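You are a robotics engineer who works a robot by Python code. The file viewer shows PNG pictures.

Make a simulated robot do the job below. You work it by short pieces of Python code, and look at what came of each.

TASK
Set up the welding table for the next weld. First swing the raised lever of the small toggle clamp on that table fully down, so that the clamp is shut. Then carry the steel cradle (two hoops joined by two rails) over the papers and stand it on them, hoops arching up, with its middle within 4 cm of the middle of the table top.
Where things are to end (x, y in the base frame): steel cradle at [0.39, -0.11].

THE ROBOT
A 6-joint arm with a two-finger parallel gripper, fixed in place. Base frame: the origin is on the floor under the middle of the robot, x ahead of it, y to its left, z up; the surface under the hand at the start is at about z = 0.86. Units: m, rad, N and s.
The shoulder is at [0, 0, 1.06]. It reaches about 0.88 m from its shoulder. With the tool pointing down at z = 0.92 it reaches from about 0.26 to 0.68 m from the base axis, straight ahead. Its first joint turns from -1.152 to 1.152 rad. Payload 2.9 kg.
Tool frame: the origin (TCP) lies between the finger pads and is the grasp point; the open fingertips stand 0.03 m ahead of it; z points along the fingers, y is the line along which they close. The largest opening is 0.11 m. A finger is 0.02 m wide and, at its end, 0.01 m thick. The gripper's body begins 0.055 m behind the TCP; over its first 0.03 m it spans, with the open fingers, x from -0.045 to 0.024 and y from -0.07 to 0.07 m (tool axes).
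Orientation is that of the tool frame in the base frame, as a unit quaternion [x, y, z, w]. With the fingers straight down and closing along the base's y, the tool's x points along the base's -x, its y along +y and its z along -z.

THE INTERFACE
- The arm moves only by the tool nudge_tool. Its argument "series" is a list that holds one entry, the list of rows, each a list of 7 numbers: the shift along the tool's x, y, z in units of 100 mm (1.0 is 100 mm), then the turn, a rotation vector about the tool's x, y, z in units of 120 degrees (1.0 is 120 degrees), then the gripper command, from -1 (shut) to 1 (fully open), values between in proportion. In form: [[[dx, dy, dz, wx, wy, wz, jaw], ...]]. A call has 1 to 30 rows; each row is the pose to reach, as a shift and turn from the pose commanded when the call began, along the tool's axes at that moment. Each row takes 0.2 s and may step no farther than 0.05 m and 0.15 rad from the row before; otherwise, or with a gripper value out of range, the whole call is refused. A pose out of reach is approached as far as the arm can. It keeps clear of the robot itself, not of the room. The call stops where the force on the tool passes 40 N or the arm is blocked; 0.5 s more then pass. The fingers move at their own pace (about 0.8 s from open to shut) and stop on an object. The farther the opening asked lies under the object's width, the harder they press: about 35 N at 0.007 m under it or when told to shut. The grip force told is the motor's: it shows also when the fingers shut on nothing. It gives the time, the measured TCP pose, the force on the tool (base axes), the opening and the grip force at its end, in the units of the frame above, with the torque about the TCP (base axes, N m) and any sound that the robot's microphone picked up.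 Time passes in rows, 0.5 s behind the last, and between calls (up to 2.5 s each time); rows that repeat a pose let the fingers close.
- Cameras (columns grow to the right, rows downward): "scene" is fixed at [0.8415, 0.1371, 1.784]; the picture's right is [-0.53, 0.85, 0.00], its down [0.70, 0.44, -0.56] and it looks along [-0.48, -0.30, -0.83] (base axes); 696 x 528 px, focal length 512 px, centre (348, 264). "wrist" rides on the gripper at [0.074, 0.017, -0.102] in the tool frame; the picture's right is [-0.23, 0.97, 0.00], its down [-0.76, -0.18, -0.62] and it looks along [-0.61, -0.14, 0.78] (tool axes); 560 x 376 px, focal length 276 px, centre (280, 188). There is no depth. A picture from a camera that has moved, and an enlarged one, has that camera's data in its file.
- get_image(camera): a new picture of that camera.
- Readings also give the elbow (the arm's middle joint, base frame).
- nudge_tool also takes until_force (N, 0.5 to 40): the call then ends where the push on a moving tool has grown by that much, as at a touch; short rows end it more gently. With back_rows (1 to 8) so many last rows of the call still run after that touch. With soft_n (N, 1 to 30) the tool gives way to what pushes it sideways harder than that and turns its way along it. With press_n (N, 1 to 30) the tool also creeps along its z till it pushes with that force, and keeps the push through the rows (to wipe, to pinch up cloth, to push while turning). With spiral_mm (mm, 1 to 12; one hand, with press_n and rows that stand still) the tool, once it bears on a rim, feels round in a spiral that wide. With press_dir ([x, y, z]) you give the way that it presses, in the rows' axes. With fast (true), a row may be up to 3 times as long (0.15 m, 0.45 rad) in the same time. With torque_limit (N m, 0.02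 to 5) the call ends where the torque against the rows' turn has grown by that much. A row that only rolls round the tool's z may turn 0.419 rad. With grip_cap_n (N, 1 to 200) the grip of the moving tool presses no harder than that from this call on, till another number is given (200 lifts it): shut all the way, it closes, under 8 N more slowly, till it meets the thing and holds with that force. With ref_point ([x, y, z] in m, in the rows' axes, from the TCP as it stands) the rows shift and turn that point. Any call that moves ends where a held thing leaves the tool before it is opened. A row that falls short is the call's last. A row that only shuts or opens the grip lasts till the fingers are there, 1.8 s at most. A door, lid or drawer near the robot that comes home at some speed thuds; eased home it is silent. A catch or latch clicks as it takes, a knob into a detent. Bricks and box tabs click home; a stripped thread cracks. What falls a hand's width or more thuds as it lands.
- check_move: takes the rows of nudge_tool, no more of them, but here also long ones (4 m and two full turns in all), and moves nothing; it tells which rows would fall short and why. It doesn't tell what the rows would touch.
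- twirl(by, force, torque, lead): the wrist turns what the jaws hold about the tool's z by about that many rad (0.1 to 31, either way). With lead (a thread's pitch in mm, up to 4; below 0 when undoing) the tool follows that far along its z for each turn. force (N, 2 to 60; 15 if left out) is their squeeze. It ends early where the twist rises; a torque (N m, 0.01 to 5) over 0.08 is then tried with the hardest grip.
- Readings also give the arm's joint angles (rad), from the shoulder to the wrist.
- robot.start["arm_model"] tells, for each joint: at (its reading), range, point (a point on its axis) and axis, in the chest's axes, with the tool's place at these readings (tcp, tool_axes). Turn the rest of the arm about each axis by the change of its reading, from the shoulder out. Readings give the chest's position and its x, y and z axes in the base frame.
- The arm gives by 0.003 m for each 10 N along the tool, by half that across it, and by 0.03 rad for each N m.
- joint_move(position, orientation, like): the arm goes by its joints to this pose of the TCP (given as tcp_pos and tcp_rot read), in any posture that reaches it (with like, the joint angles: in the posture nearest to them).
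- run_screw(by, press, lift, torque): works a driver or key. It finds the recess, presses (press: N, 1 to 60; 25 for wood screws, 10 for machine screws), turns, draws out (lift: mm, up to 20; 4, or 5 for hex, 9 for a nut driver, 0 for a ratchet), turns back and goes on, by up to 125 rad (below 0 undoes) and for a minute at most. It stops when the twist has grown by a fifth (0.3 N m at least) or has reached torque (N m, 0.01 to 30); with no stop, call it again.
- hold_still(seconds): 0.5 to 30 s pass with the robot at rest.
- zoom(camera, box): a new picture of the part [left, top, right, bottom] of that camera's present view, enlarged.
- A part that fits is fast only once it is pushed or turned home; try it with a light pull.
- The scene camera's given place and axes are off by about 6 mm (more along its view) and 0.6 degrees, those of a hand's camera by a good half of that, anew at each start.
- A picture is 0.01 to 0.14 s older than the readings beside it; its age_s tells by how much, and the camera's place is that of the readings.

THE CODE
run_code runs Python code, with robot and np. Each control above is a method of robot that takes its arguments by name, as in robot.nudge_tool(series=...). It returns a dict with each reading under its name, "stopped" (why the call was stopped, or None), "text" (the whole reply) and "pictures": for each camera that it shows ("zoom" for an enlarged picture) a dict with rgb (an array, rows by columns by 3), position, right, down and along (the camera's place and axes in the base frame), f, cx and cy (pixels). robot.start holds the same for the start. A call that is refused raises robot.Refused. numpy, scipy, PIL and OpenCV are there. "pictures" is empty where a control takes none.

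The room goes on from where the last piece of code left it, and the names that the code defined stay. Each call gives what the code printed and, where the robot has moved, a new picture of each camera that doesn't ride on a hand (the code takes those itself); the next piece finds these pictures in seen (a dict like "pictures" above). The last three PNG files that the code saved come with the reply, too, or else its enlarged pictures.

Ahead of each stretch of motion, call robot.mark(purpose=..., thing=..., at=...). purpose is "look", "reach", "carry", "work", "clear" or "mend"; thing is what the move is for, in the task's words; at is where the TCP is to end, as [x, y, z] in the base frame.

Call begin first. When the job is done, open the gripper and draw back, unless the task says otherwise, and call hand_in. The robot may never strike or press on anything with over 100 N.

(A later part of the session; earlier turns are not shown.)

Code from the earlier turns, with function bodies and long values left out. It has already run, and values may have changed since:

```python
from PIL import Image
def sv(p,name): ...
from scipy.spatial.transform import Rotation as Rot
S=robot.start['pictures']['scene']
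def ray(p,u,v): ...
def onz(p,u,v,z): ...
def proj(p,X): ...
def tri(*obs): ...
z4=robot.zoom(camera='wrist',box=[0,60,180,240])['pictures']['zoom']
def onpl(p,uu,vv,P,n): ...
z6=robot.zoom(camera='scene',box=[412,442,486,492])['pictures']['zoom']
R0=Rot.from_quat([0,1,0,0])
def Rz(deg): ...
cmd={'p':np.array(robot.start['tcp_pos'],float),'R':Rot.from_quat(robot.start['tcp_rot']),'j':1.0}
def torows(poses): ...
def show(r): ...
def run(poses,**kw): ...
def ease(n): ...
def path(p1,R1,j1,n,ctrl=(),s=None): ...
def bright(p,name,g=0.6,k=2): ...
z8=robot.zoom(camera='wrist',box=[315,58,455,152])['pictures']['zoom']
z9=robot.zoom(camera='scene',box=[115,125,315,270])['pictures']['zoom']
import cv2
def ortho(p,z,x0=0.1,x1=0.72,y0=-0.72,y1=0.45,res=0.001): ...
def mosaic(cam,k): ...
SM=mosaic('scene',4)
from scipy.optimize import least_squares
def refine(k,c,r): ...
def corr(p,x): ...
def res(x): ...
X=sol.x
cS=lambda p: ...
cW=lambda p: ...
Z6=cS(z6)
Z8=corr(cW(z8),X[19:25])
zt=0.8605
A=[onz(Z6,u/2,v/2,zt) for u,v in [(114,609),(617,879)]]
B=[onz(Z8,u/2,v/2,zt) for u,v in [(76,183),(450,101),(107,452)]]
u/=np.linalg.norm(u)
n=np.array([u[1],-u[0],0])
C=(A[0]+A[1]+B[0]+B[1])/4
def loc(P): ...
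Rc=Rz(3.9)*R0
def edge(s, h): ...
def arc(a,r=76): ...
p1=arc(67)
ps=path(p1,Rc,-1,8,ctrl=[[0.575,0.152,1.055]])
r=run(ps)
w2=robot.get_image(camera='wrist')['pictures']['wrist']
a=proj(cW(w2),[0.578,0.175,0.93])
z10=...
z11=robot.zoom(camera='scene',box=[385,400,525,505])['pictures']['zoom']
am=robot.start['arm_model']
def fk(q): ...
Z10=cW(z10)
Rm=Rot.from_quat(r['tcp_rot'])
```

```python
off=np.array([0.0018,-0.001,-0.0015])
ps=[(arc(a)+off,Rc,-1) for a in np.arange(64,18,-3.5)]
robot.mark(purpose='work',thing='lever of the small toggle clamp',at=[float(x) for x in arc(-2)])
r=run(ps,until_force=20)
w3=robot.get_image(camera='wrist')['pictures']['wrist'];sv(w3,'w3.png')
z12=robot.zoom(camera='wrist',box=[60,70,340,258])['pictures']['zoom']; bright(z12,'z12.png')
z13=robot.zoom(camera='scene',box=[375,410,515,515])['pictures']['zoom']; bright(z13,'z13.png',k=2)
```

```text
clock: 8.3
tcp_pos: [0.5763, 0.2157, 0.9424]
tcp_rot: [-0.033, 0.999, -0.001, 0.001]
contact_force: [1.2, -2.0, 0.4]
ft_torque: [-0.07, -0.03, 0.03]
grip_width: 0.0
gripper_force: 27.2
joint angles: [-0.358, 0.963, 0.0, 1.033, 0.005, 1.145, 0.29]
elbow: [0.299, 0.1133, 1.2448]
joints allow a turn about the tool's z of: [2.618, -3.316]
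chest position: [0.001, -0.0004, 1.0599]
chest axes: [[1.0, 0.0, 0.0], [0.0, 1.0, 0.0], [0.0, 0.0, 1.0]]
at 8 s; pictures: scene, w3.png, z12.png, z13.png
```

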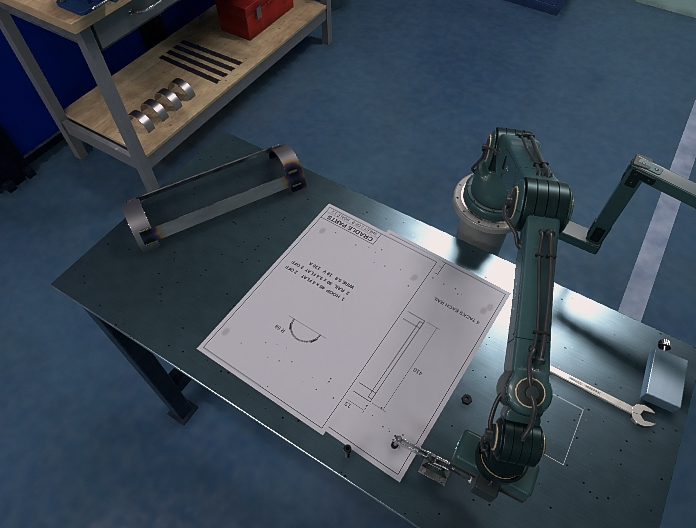

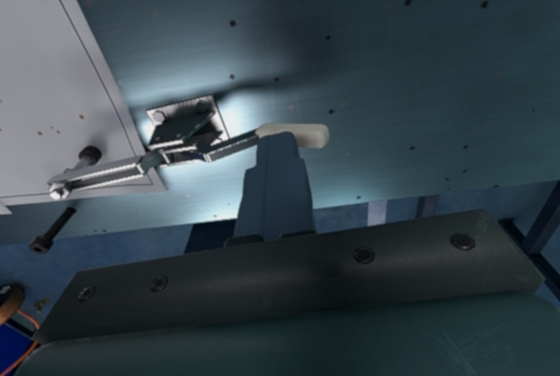

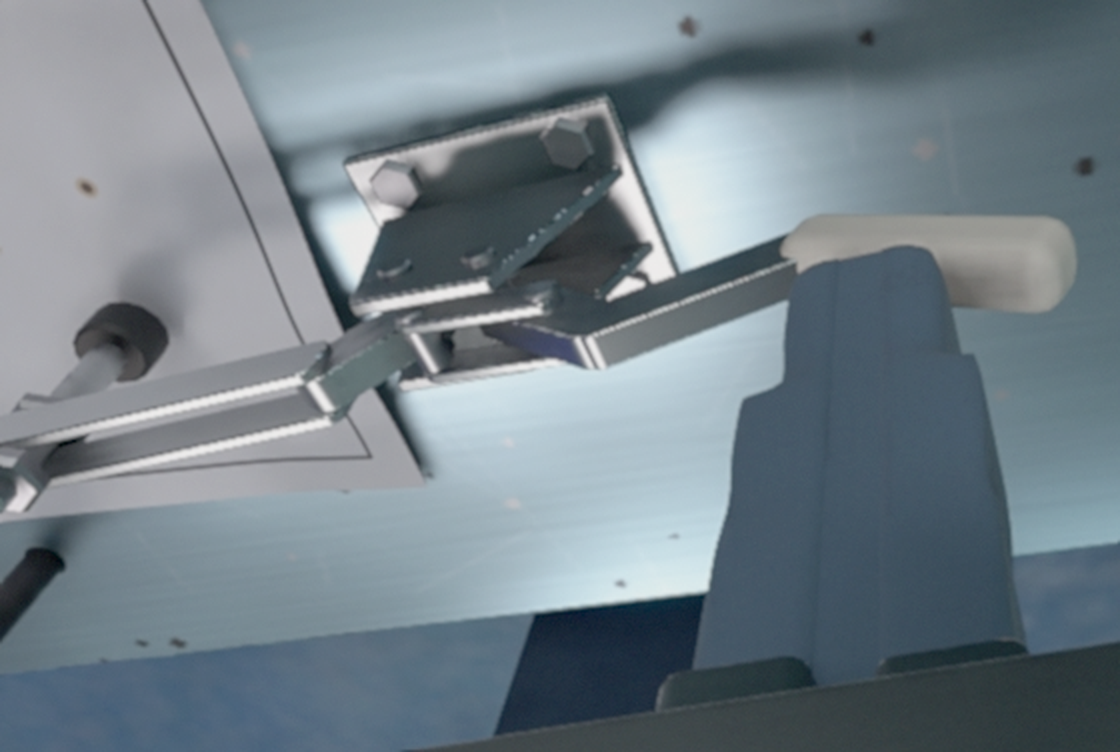

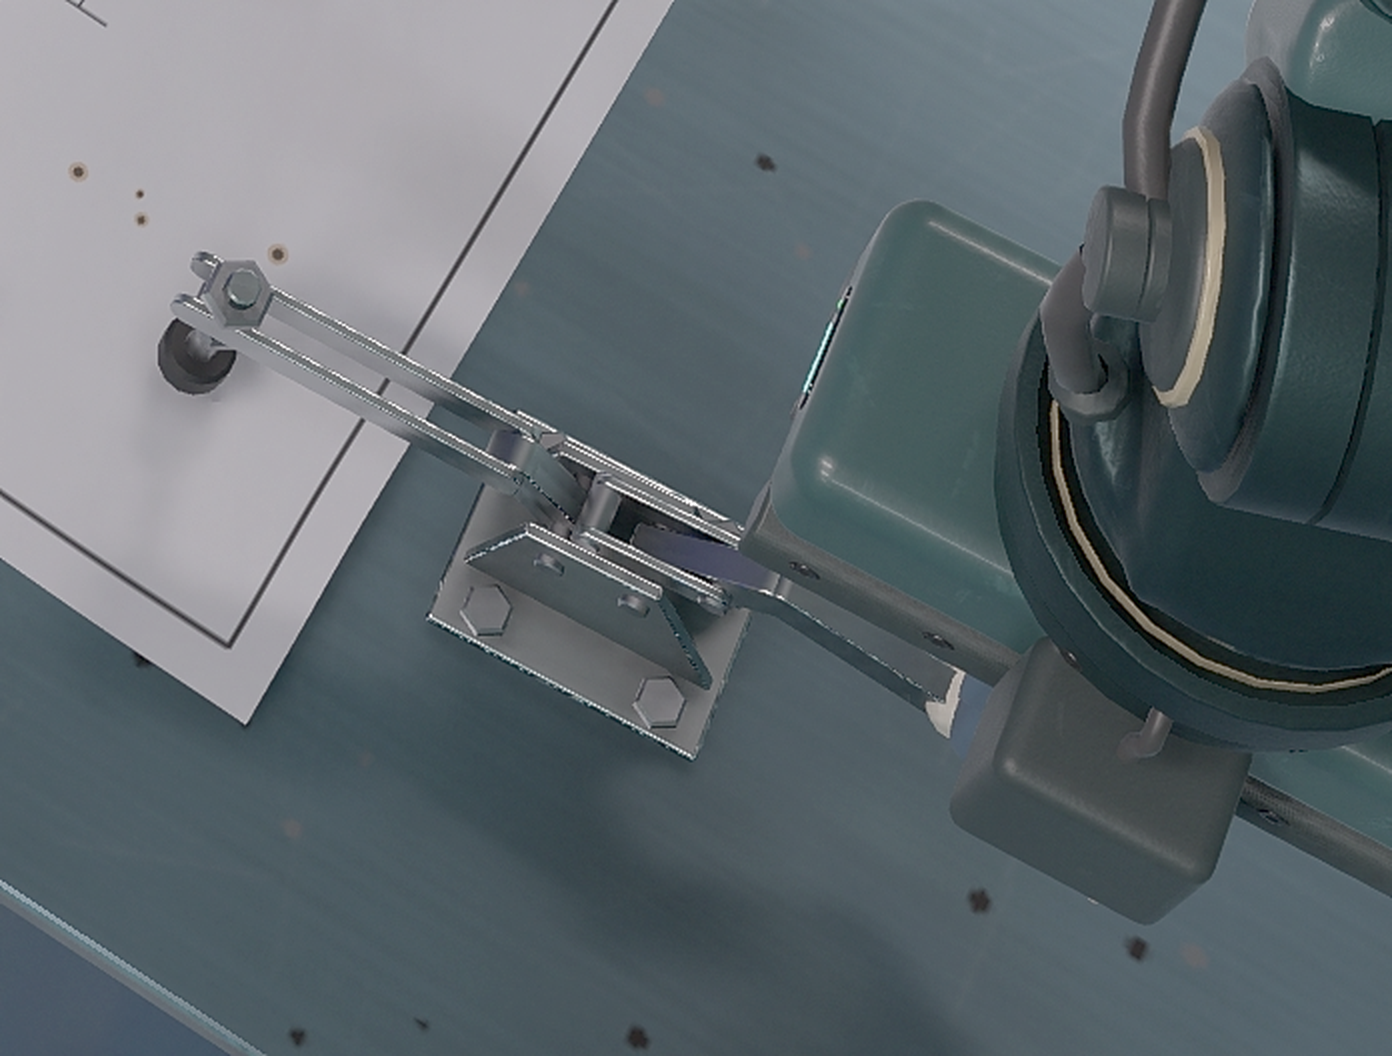

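```python
Z12=cW(z12);Z13=cS(z13)
for nme,a,o_,old in [('tip',(1060,266),0,(52.6,105.1)),('bend',(583,338),-.0027,(5.8,59.5)),('gb',(785,260),-.0027,(34.1,72.7))]:
    l=loc(onpl(Z12,a[0]/2,a[1]/2,C+n*o_,n));d=np.array([l[0]-4.6,l[2]-30.5]);d0=np.array(old)-[4.6,30.5]
    print(nme,l,np.hypot(*d),np.hypot(*d0),np.degrees(np.arctan2(d0[1],d0[0])-np.arctan2(d[1],d[0])))
P,e=tri((Z12,122/2,341/2),(Z13,196/2,355/2));print('pad',loc(P),e)
print('spindle top',loc(onpl(Z13,243/2,288/2,C,n)))
```

```text
tip [91.8  0.  54.9] 90.54943401258784 88.70828597149197 41.608991769042476
bend [25.3 -2.7 52.5] 30.207449412355228 29.024816967553818 40.88666259084227
gb [54.1 -2.7 42. ] 50.81830378908765 51.488736632393696 41.965321110811075
pad [-77.9   0.8  10.2] [array([-0.6, -0.2]), array([0.1, 0.6])]
spindle top [-73.3  -0.   56.5]
at 8 s; pictures: none, as the robot has not moved
```

```python
angs=[15,12,9,6.5,4,2,0,-2,-3.5,-5,-6.5,-8,-9.5,-11,-12.5]
ps=[(arc(a,min(81,77+i))+off+[0.0005,0,0],Rc,-1) for i,a in enumerate(angs)]
robot.mark(purpose='work',thing='lever of the small toggle clamp',at=[float(x) for x in arc(-6,81)])
r=run(ps,until_force=18)
def lever():
    global z12,z13
    z12=robot.zoom(camera='wrist',box=[60,70,340,258])['pictures']['zoom']; bright(z12,'z12.png')
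    z13=robot.zoom(camera='scene',box=[375,410,515,515])['pictures']['zoom']; bright(z13,'z13.png',k=2)
lever()
```

```text
clock: 11.5
tcp_pos: [0.5761, 0.2247, 0.9075]
tcp_rot: [-0.034, 0.999, 0.001, 0.0]
contact_force: [-4.8, 1.5, 11.8]
ft_torque: [0.0, 0.16, -0.01]
grip_width: 0.0
gripper_force: 27.0
joint angles: [-0.37, 1.016, 0.0, 1.038, -0.003, 1.086, 0.305]
elbow: [0.3046, 0.1177, 1.2275]
joints allow a turn about the tool's z of: [2.618, -3.316]
chest position: [0.0008, -0.0004, 1.0599]
chest axes: [[1.0, 0.0, 0.0002], [0.0, 1.0, 0.0001], [-0.0002, -0.0001, 1.0]]
at 12 s; pictures: scene, z12.png, z13.png
```

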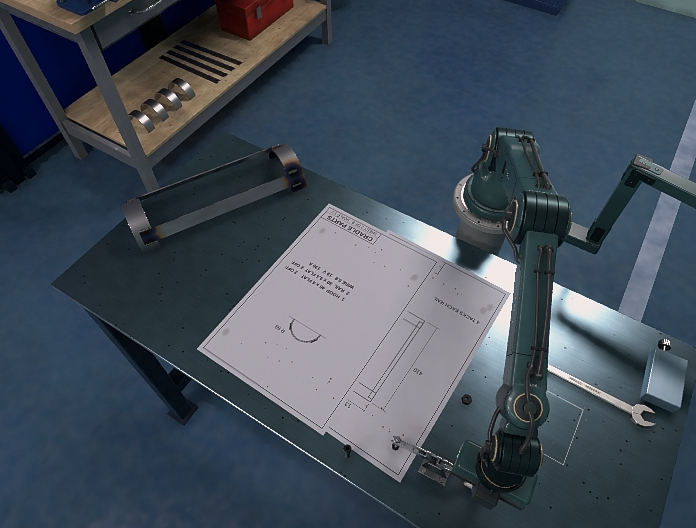

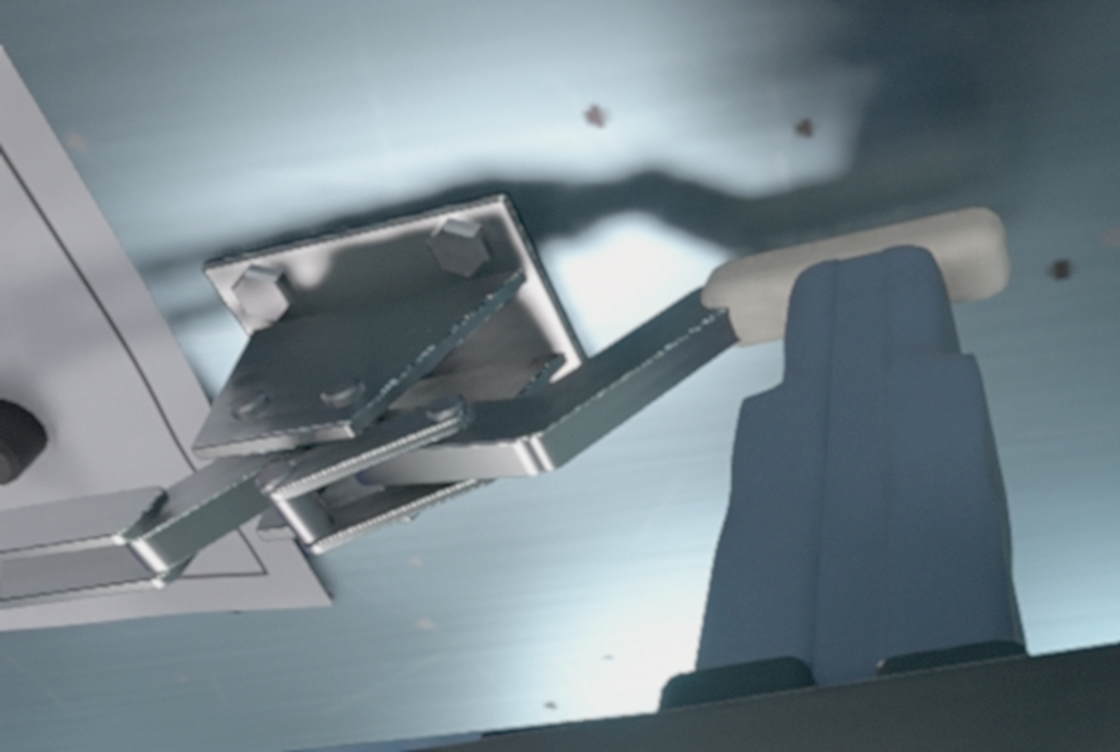

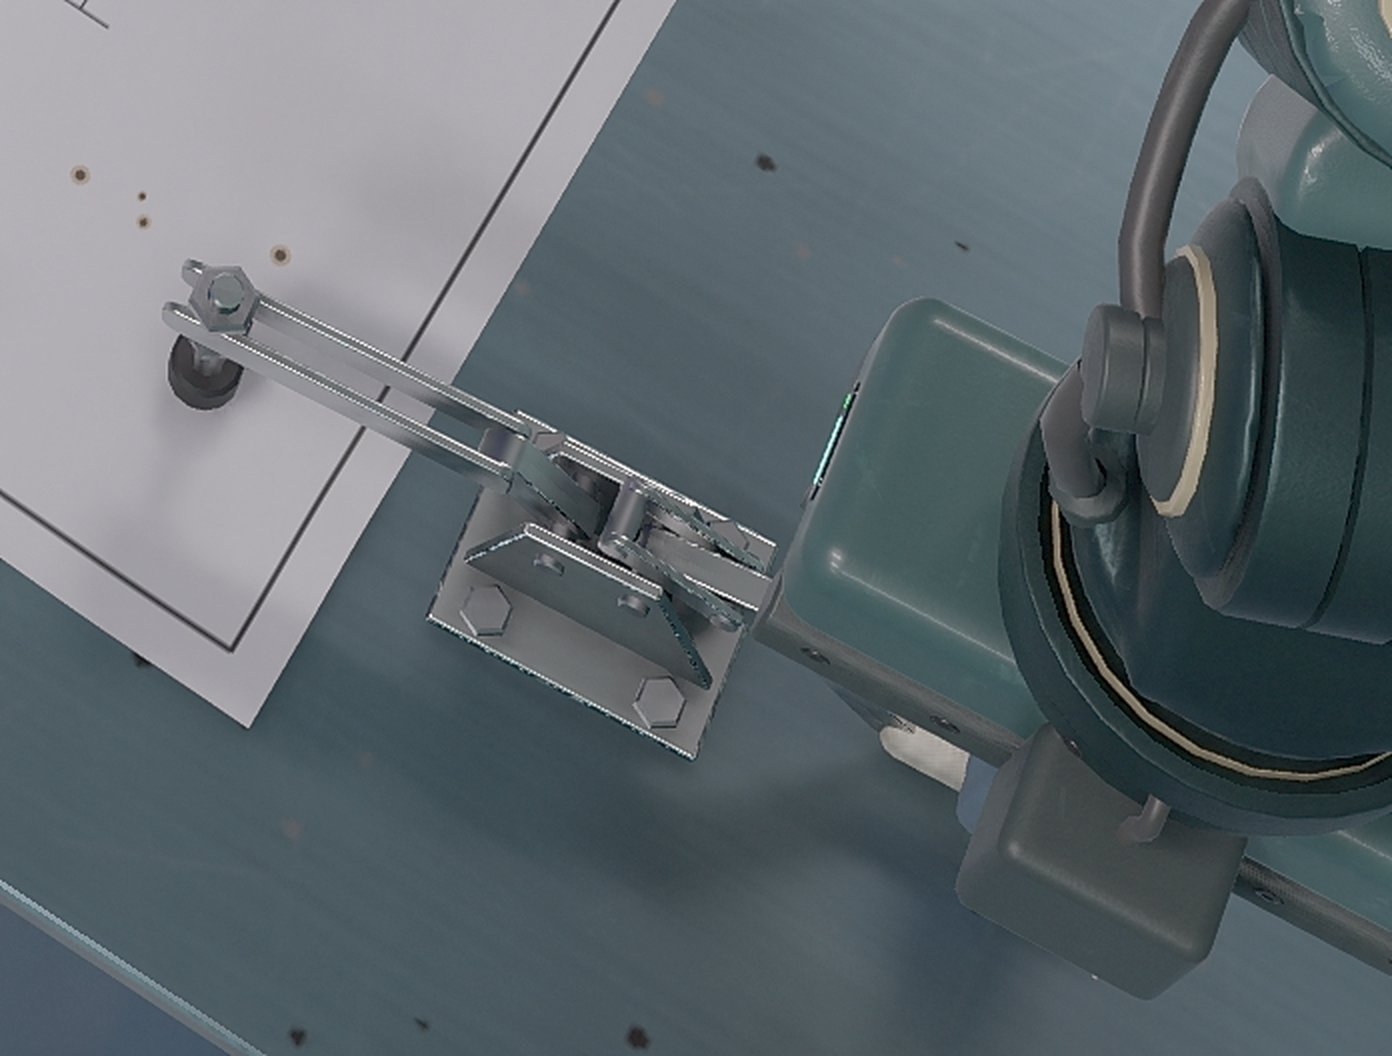

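```python
Z12=cW(z12);Z13=cS(z13)
for nme,a,o_,old in [('tip',(1005,252),0,(52.6,105.1)),('bend',(526,440),-.0027,(5.8,59.5)),('gb',(718,310),-.0027,(34.1,72.7))]:
    l=loc(onpl(Z12,a[0]/2,a[1]/2,C+n*o_,n));d=np.array([l[0]-4.6,l[2]-30.5]);d0=np.array(old)-[4.6,30.5]
    print(nme,l,np.hypot(*d),np.hypot(*d0),np.degrees(np.arctan2(d0[1],d0[0])-np.arctan2(d[1],d[0])))
print('pad',loc(onpl(Z13,204/2,373/2,C,n)))
print('spindle top',loc(onpl(Z13,225/2,292/2,C,n)))
print(cmd['p'],fk(r['joint angles'])[0])
z12a,z13a=z12,z13
```

```text
tip [93.   0.  11.8] 90.35623940824452 88.70828597149197 69.18566626054402
bend [30.1 -2.7 39.5] 27.04163456597992 29.024816967553818 68.19045710756852
gb [52.7 -2.7 16.2] 50.18067357060884 51.488736632393696 71.60151626651454
pad [-76.   -0.    0.4]
spindle top [-76.1  -0.   49.7]
[0.5777 0.2224 0.9005] [0.5762 0.2241 0.9082]
at 12 s; pictures: none, as the robot has not moved
```

```python
p=cmd['p'].copy()
ps=[(p+[-0.0002*i,0.0002*i,-0.0012*i],Rc,-1) for i in (1,2,3)]
robot.mark(purpose='work',thing='lever of the small toggle clamp',at=[0.576,0.224,0.906])
r=run(ps,until_force=18)
lever()
```

```text
clock: 12.3
tcp_pos: [0.5761, 0.2247, 0.9075]
tcp_rot: [-0.034, 0.999, 0.001, 0.001]
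contact_force: [-2.1, 0.1, 16.2]
ft_torque: [-0.05, 0.21, 0.0]
grip_width: 0.0
gripper_force: 27.3
joint angles: [-0.37, 1.014, 0.0, 1.042, -0.003, 1.082, 0.307]
elbow: [0.3046, 0.1177, 1.2275]
joints allow a turn about the tool's z of: [2.618, -3.316]
chest position: [0.0008, -0.0005, 1.0599]
chest axes: [[1.0, 0.0, 0.0003], [0.0, 1.0, 0.0001], [-0.0003, -0.0001, 1.0]]
at 12 s; pictures: scene, z12.png, z13.png
```

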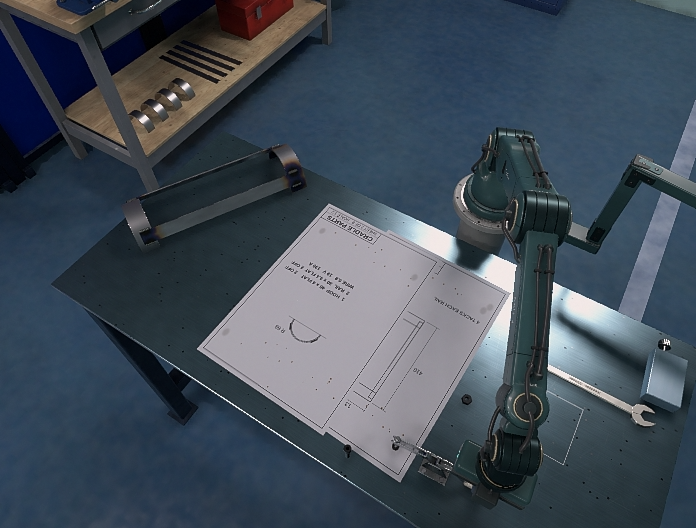

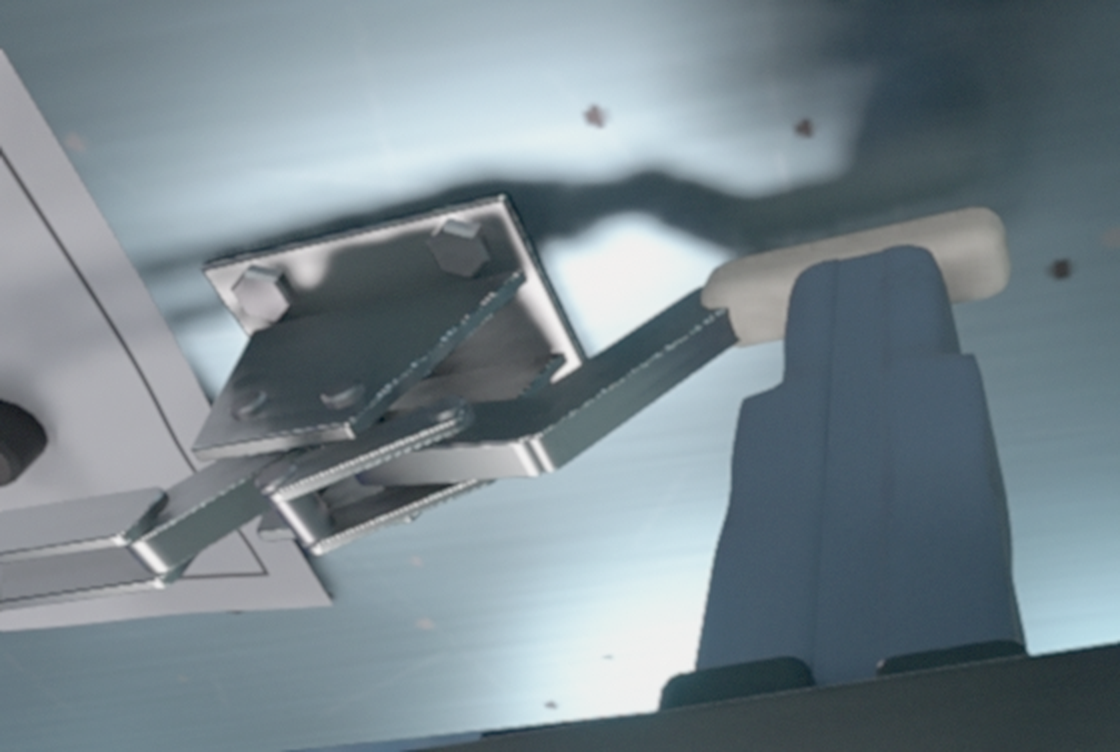

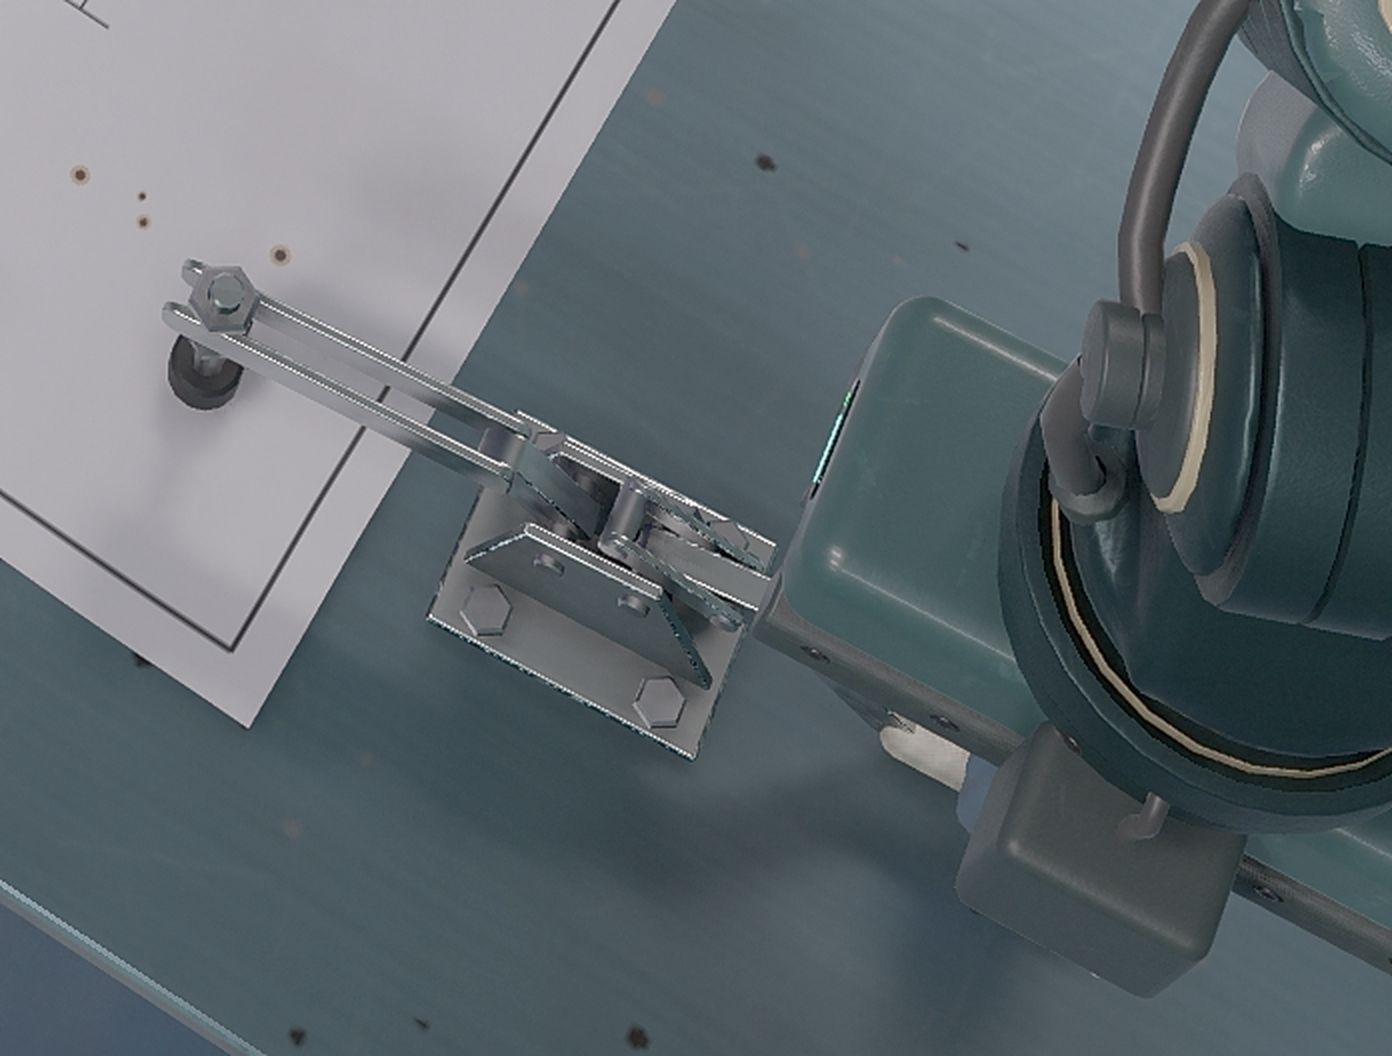

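```python
Z9=cS(z9);ZT=0.859
def cp(x,a,l,h):
    c,s=np.cos(x[2]),np.sin(x[2]);return np.array([x[0]+c*a-s*l,x[1]+s*a+c*l,ZT+h])
def rail(x,a,side,w,t):
    ph=x[4];rr=x[3]+t
    return cp(x,a,side*(rr*np.cos(ph)-w*np.sin(ph)),x[7]+rr*np.sin(ph)+w*np.cos(ph))
def feats(x):
    R_,L,Lr=x[3],x[5],x[6]
    return [cp(x,L,R_,0),cp(x,L-.04,R_,0),cp(x,-L+.04,R_,0),cp(x,-L,R_,0),cp(x,-L+.04,-R_+.004,0),
      rail(x,Lr,1,.015,.0034),rail(x,Lr,1,-.015,.0034),rail(x,-Lr,1,.015,.0034),rail(x,-Lr,1,-.015,.0034),rail(x,Lr,-1,.015,.0034),rail(x,-Lr,-1,.015,.0034)]
uv=np.array([(197,915),(315,869),(1235,494),(1335,453),(1077,263),(171,775),(212,860),(1273,342),(1300,421),(76,553),(1143,156)])/2
Z4=corr(cW(z4),X[13:19]);uv4={5:(52,287),6:(98,270),0:(122,262),1:(110,222)}
def rs(x):
    F=feats(x)
    return np.concatenate([(np.array([proj(Z9,P) for P in F])-uv).ravel(),0.5*np.ravel([proj(Z4,F[i])-v for i,v in uv4.items()]),[x[7]/0.003]])
so=least_squares(rs,[0.31,-0.57,-0.47,0.07,0.52,0.218,0.205,0]);xc=so.x;print(xc,np.degrees(xc[[2,4]]),np.round(so.fun,1))
def overlay(p,x,name,k=2):
    im=cv2.resize(np.clip((p['rgb']/255.)**0.6*255,0,255).astype('uint8'),None,fx=k,fy=k,interpolation=cv2.INTER_CUBIC)
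    def pl(Ps,col): cv2.polylines(im,[np.int32([proj(p,P)*k*16 for P in Ps if (P-p['position'])@p['along']>0.02])],False,col,1,cv2.LINE_AA,4)
    for s in(1,-1):
        for w in(.015,-.015): pl([rail(x,a,s,w,.0034) for a in np.linspace(-x[6],x[6],30)],(255,255,0))
        for a in(x[5],x[5]-.04): pl([cp(x,s*a,x[3]*np.cos(t),x[7]+x[3]*np.sin(t)) for t in np.linspace(0,np.pi,30)],(0,255,0))
    Image.fromarray(im).save(name)
overlay(Z9,xc,'ov.png')
zd=robot.zoom(camera='scene',box=[270,305,340,358])['pictures']['zoom']
Image.fromarray(ortho(cS(zd),ZT,0.455,0.525,-0.245,-0.145,0.0001)[::-1,::-1]).save('dr.png')
print([onz(cS(S),*q,ZT) for q in [(197,348),(329,204),(510,293),(401,482),(51,286),(224,133),(696,337)]])
```

```text
[ 0.3019 -0.5696 -0.5002  0.0678  0.5463  0.2046  0.1918 -0.0012] [-28.657   31.3035] [-0.8  0.9  0.9 -0.8 -0.5  0.4  0.6  0.1  0.2  0.3 -0.3  0.3 -0.  -0.1
  0.3 -0.7 -0.1  0.5  0.3  0.3 -0.5 -0.5 -0.6 -0.   0.5 -0.6 -0.5  0.3
 -0.3  0.1 -0.4]
[array([ 0.6257, -0.3513,  0.859 ]), array([ 0.1734, -0.3356,  0.859 ]), array([0.1806, 0.125 , 0.859 ]), array([0.6319, 0.109 , 0.859 ]), array([ 0.6803, -0.7133,  0.859 ]), array([ 0.1106, -0.7112,  0.859 ]), array([0.0822, 0.4785, 0.859 ])]
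at 12 s; pictures: ov.png, dr.png
```

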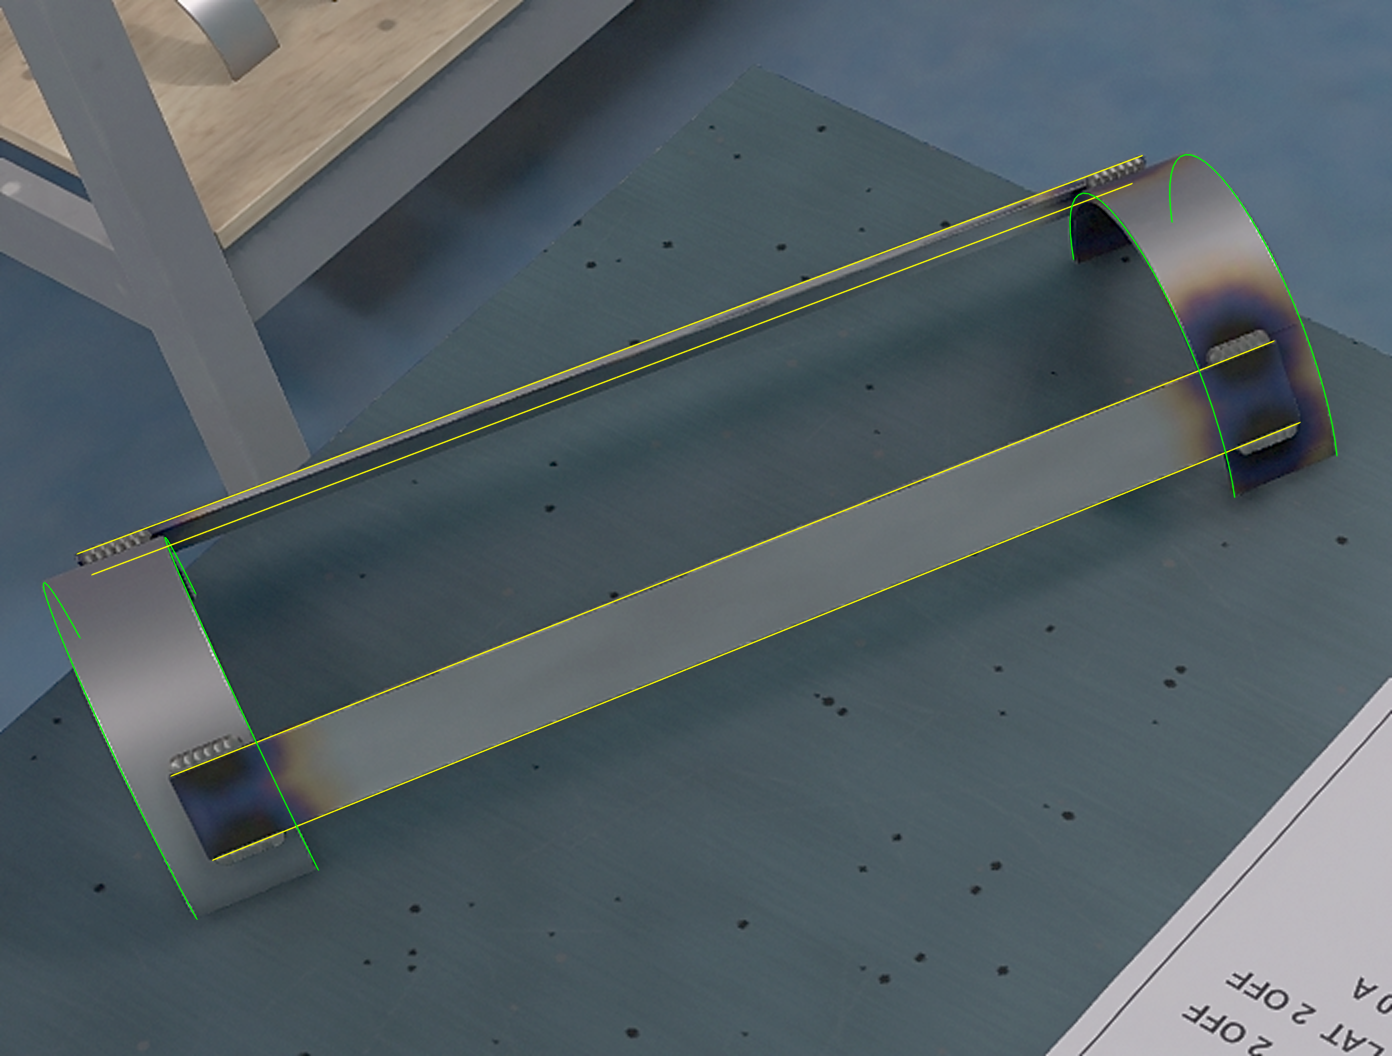

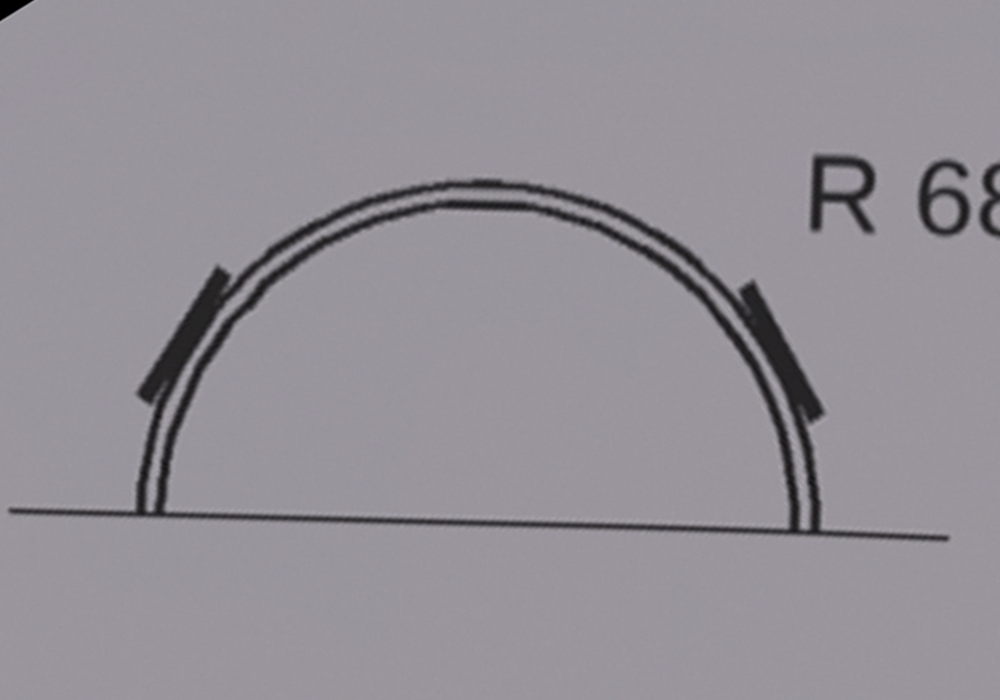

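```python
def rs2(y): 
    x=np.array([y[0],y[1],y[2],0.068,np.radians(30),0.205,0.192,0]);return rs(x)
so=least_squares(rs2,xc[:3]);xc=np.array([*so.x,0.068,np.radians(30),0.205,0.192,0]);print(xc,np.abs(so.fun).max())
def ik(p,R,q0):
    idx=[0,1,3,4,5,6]
    def f(y):
        q=np.zeros(7);q[idx]=y;P,Q=fk(q);return np.r_[P-p,0.3*(Q.inv()*R).as_rotvec()]
    s=least_squares(f,np.array(q0)[idx]);q=np.zeros(7);q[idx]=s.x;return q,np.abs(s.fun).max()
def grasp(x,side,w=0.010):
    return rail(x,0,side,w,0.0017),Rot.from_euler('z',x[2])*Rot.from_euler('x',side*x[4])*R0
xg=xc.copy();xg[:2]=[0.392,-0.11];xg[2]=np.radians(-32)
for side in(1,-1):
    for x,w in((xc,0.07),(xc,0.01),(xg,0.01)):
        p,R=grasp(x,side,w);print(side,p,R.apply([0,0,1]),*ik(p,R,am['at']))
    print(robot.check_move(series=[torows([([0.55,0.1,1.05],Rc,-1)]+[(*grasp(x,side,w),-1) for x,w in((xc,0.07),(xc,0.01),(xg,0.06),(xg,0.01))])])['text'])
```

```text
[ 0.3016 -0.5699 -0.5003  0.068   0.5236  0.205   0.192   0.    ] 2.065297087579097
1 [ 0.3138 -0.5477  0.9545] [ 0.2399  0.4387 -0.866 ] [ 1.2673  1.193   0.      0.6605 -1.4021  1.1828  0.6113] 0.04164241990788953
1 [ 0.3282 -0.5213  0.9025] [ 0.2399  0.4387 -0.866 ] [ 1.2317  1.2771  0.      0.6396 -1.3593  1.1742  0.5802] 0.02742971246815451
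1 [ 0.4213 -0.0631  0.9025] [ 0.265  0.424 -0.866] [ 0.4635  0.6314  0.      2.0717 -0.5542  0.3306  0.3079] 1.170988780940796e-08
would fall short: row 2, 3, 4 (row 2: joint 1, 4 at its end (1 is at the shoulder); short by 0.13 m and 0.14 rad; another posture of the arm reaches the last pose)
-1 [ 0.2895 -0.5922  0.9545] [-0.2399 -0.4387 -0.866 ] [ 0.9178  0.997   0.      1.0322  0.6802  0.7572 -0.9806] 6.78593847780462e-11
-1 [ 0.2751 -0.6185  0.9025] [-0.2399 -0.4387 -0.866 ] [ 0.9661  1.1125  0.      0.9616  0.6287  0.708  -0.9677] 1.0892331481215933e-10
-1 [ 0.3627 -0.1569  0.9025] [-0.265 -0.424 -0.866] [0.0901 0.6732 0.     1.9744 0.5976 0.6553 0.1355] 7.535273509329254e-10
every row is in reach
at 12 s; pictures: scene
```

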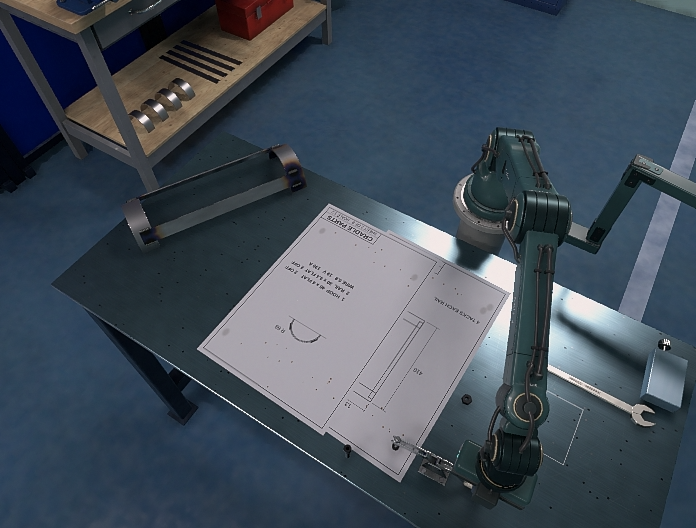

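```python
robot.mark(purpose='clear',thing='lever of the small toggle clamp',at=[0.574,0.213,0.985])
r=run(path([0.574,0.213,0.985],Rc,-1,4,ctrl=[[0.577,0.224,0.95]],s=[0.12,0.36,0.67,1]))
z12=robot.zoom(camera='wrist',box=[60,20,340,208])['pictures']['zoom']; bright(z12,'z12.png')
def L3(s,o,h): P=C+u*s/1000+n*o/1000;P[2]=0.859+h/1000;return P
print([proj(cW(z12),L3(*q))*2 for q in [(93,0,11.8),(30.1,-2.7,39.5),(52.7,-2.7,16.2)]])
```

```text
clock: 13.6
tcp_pos: [0.5724, 0.2123, 0.9878]
tcp_rot: [-0.033, 0.999, 0.0, 0.001]
contact_force: [0.0, -0.3, 0.3]
ft_torque: [-0.01, -0.01, -0.03]
grip_width: 0.0
gripper_force: 27.0
joint angles: [-0.354, 0.899, 0.0, 1.014, 0.0, 1.225, 0.29]
elbow: [0.2848, 0.1034, 1.2679]
joints allow a turn about the tool's z of: [2.618, -3.316]
chest position: [0.001, -0.0004, 1.0599]
chest axes: [[1.0, 0.0, 0.0], [0.0, 1.0, 0.0], [0.0, 0.0, 1.0]]
[array([1023.148 ,  267.6672]), array([694.7698, 385.4637]), array([819.5007, 309.7818])]
at 14 s; pictures: scene, z12.png
```

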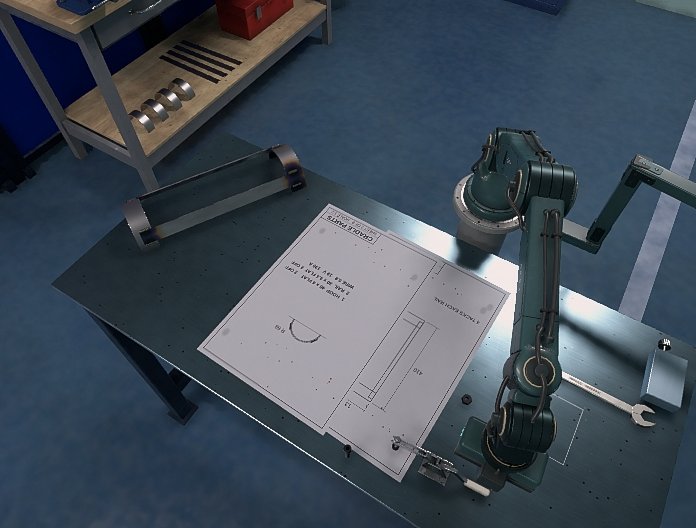

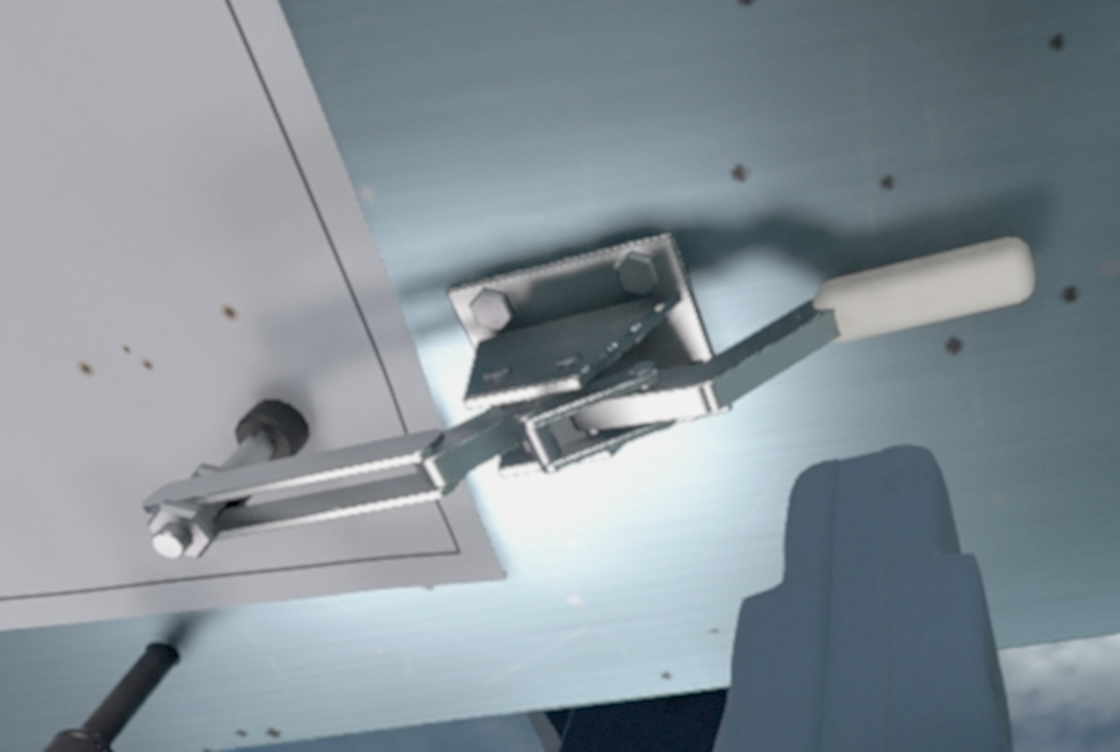

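```python
def bez(P,t):
    Q=P
    while len(Q)>1: Q=[a*(1-t)+b*t for a,b in zip(Q[:-1],Q[1:])]
    return Q[0]
def smooth(p1,R1,j1,n,ctrl=(),ramp=(4,6),rspan=(0.0,0.95)):
    P=[cmd['p']]+[np.array(c,float) for c in ctrl]+[np.array(p1,float)]
    T=np.linspace(0,1,400);pts=np.array([bez(P,t) for t in T]);L=np.r_[0,np.cumsum(np.linalg.norm(np.diff(pts,axis=0),axis=1))]
    i=np.arange(n)+0.5;v=np.minimum(1,np.minimum(i/ramp[0],(n-i)/ramp[1]));s=np.cumsum(v)/v.sum()
    w=(cmd['R'].inv()*R1).as_rotvec();out=[]
    for si in s:
        a=np.clip((si-rspan[0])/(rspan[1]-rspan[0]),0,1);a=a*a*(3-2*a)
        out.append((bez(P,np.interp(si*L[-1],L,T)),cmd['R']*Rot.from_rotvec(w*a),j1))
    print('len',L[-1],'max step',L[-1]/v.sum());return out
pp,Rg=grasp(xc,-1,0.075);JO=2*0.026/0.11-1
ps=smooth(pp,Rg,JO,25,ctrl=[[0.56,0.10,1.08],grasp(xc,-1,0.22)[0]+[0.03,0.02,0]])
print(np.array([p[0] for p in ps])[::3])
ck=robot.check_move(series=[torows(ps)])['text'];print(ck)
assert 'every row' in ck
robot.mark(purpose='reach',thing='steel cradle',at=[float(x) for x in grasp(xc,-1)[0]])
r=run(ps);print(cmd['p'],cmd['R'].as_quat(),fk(r['joint angles'])[0])
w4=robot.get_image(camera='wrist')['pictures']['wrist'];overlay(cW(w4),xc,'ov.png')
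z14=robot.zoom(camera='scene',box=[115,115,315,270])['pictures']['zoom']; bright(z14,'z14.png')
```

```text
len 0.8836413933999065 max step 0.044182069669995334
[[ 0.5734  0.2087  0.9884]
 [ 0.5566  0.1348  1.0208]
 [ 0.5202  0.0097  1.0445]
 [ 0.4797 -0.1161  1.0539]
 [ 0.4367 -0.2414  1.0534]
 [ 0.3914 -0.3655  1.0431]
 [ 0.3432 -0.4864  1.0185]
 [ 0.3041 -0.569   0.9804]
 [ 0.2907 -0.59    0.9588]]
every row is in reach
clock: 19.1
tcp_pos: [0.2897, -0.5902, 0.9588]
tcp_rot: [0.238, 0.937, -0.249, -0.064]
contact_force: [0.1, -0.1, 0.0]
ft_torque: [-0.02, 0.0, -0.03]
grip_width: 0.026
gripper_force: 0.1
joint angles: [0.916, 0.988, 0.0, 1.031, 0.684, 0.768, -0.99]
elbow: [0.1954, -0.2579, 1.2377]
joints allow a turn about the tool's z of: [4.014, -1.92]
chest position: [0.001, -0.0004, 1.0599]
chest axes: [[1.0, 0.0, 0.0], [0.0, 1.0, 0.0], [0.0, 0.0, 1.0]]
[ 0.2907 -0.59    0.9588] [ 0.2391  0.9359 -0.2508 -0.0641] [ 0.2903 -0.5907  0.96  ]
at 19 s; pictures: scene, ov.png, z14.png
```

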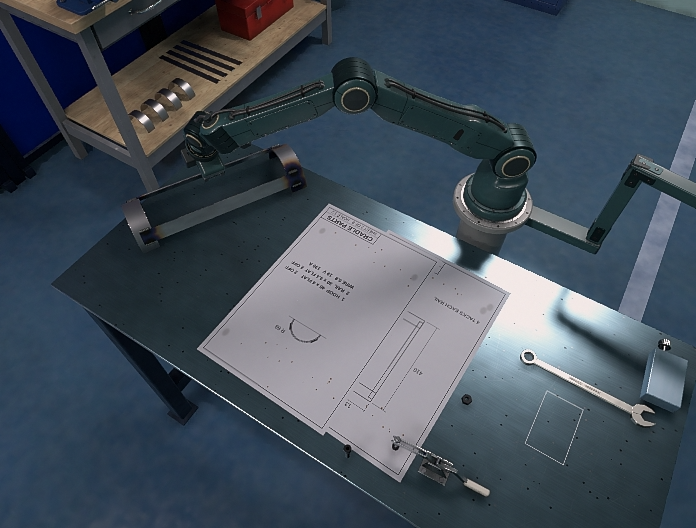

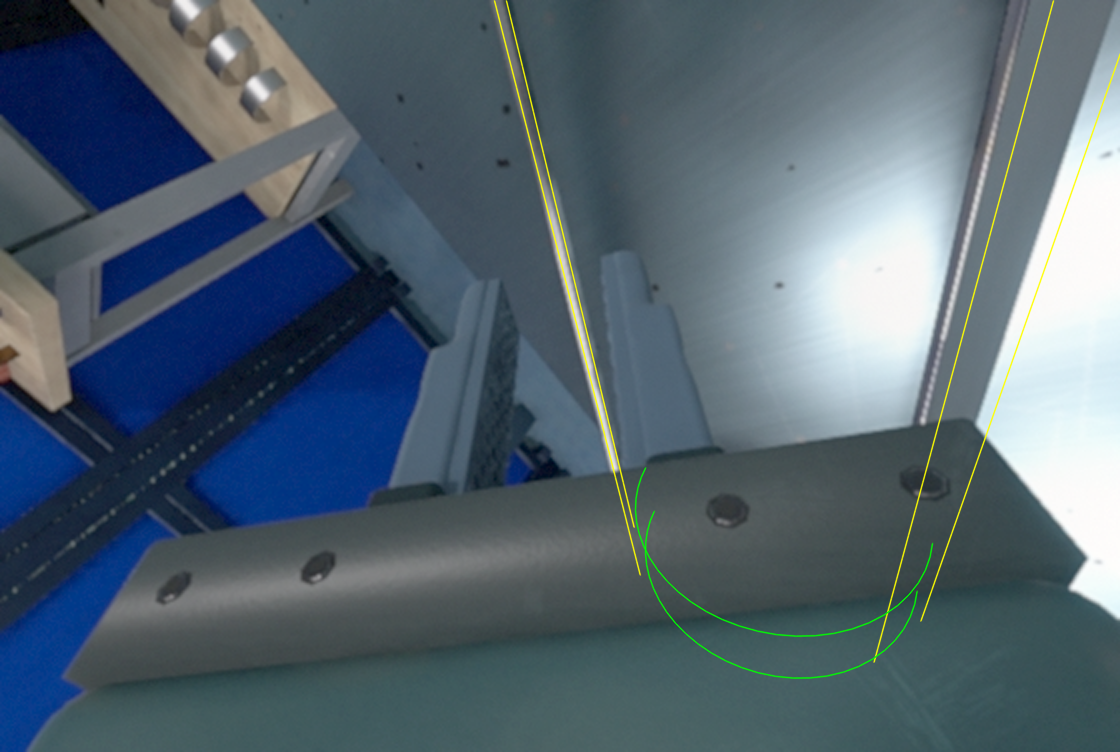

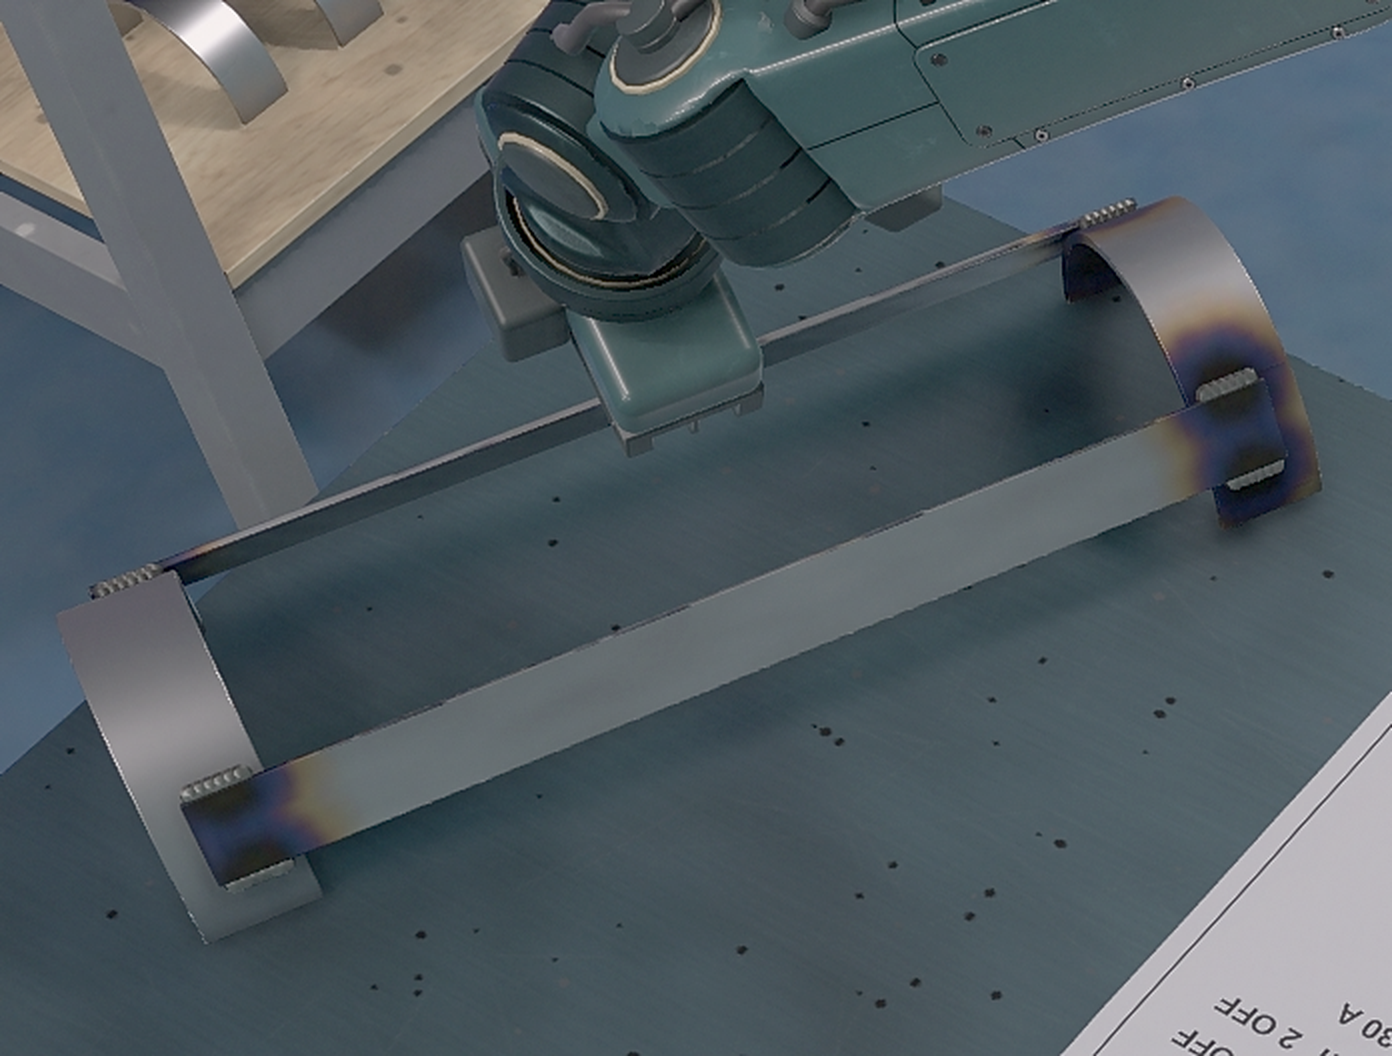

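```python
W4M=mosaic('wrist',2)
a=ortho(cS(SM),ZT,0.15,0.5,-0.73,-0.38,0.0004);b=ortho(cW(W4M),ZT,0.15,0.5,-0.73,-0.38,0.0004)
def hp(o):
    g=cv2.cvtColor(o,cv2.COLOR_RGB2GRAY).astype('float32')+5;return np.clip(170*(cv2.GaussianBlur(g,(0,0),1)/cv2.GaussianBlur(g,(0,0),12))**1.5,0,255).astype('uint8')
Image.fromarray(np.dstack([hp(a),hp(b),hp(b)])).save('mix.png')
bright(W4M,'w4.png',k=1)
```

```text
551.9 560.0 376.0
at 19 s; pictures: mix.png, w4.png
```

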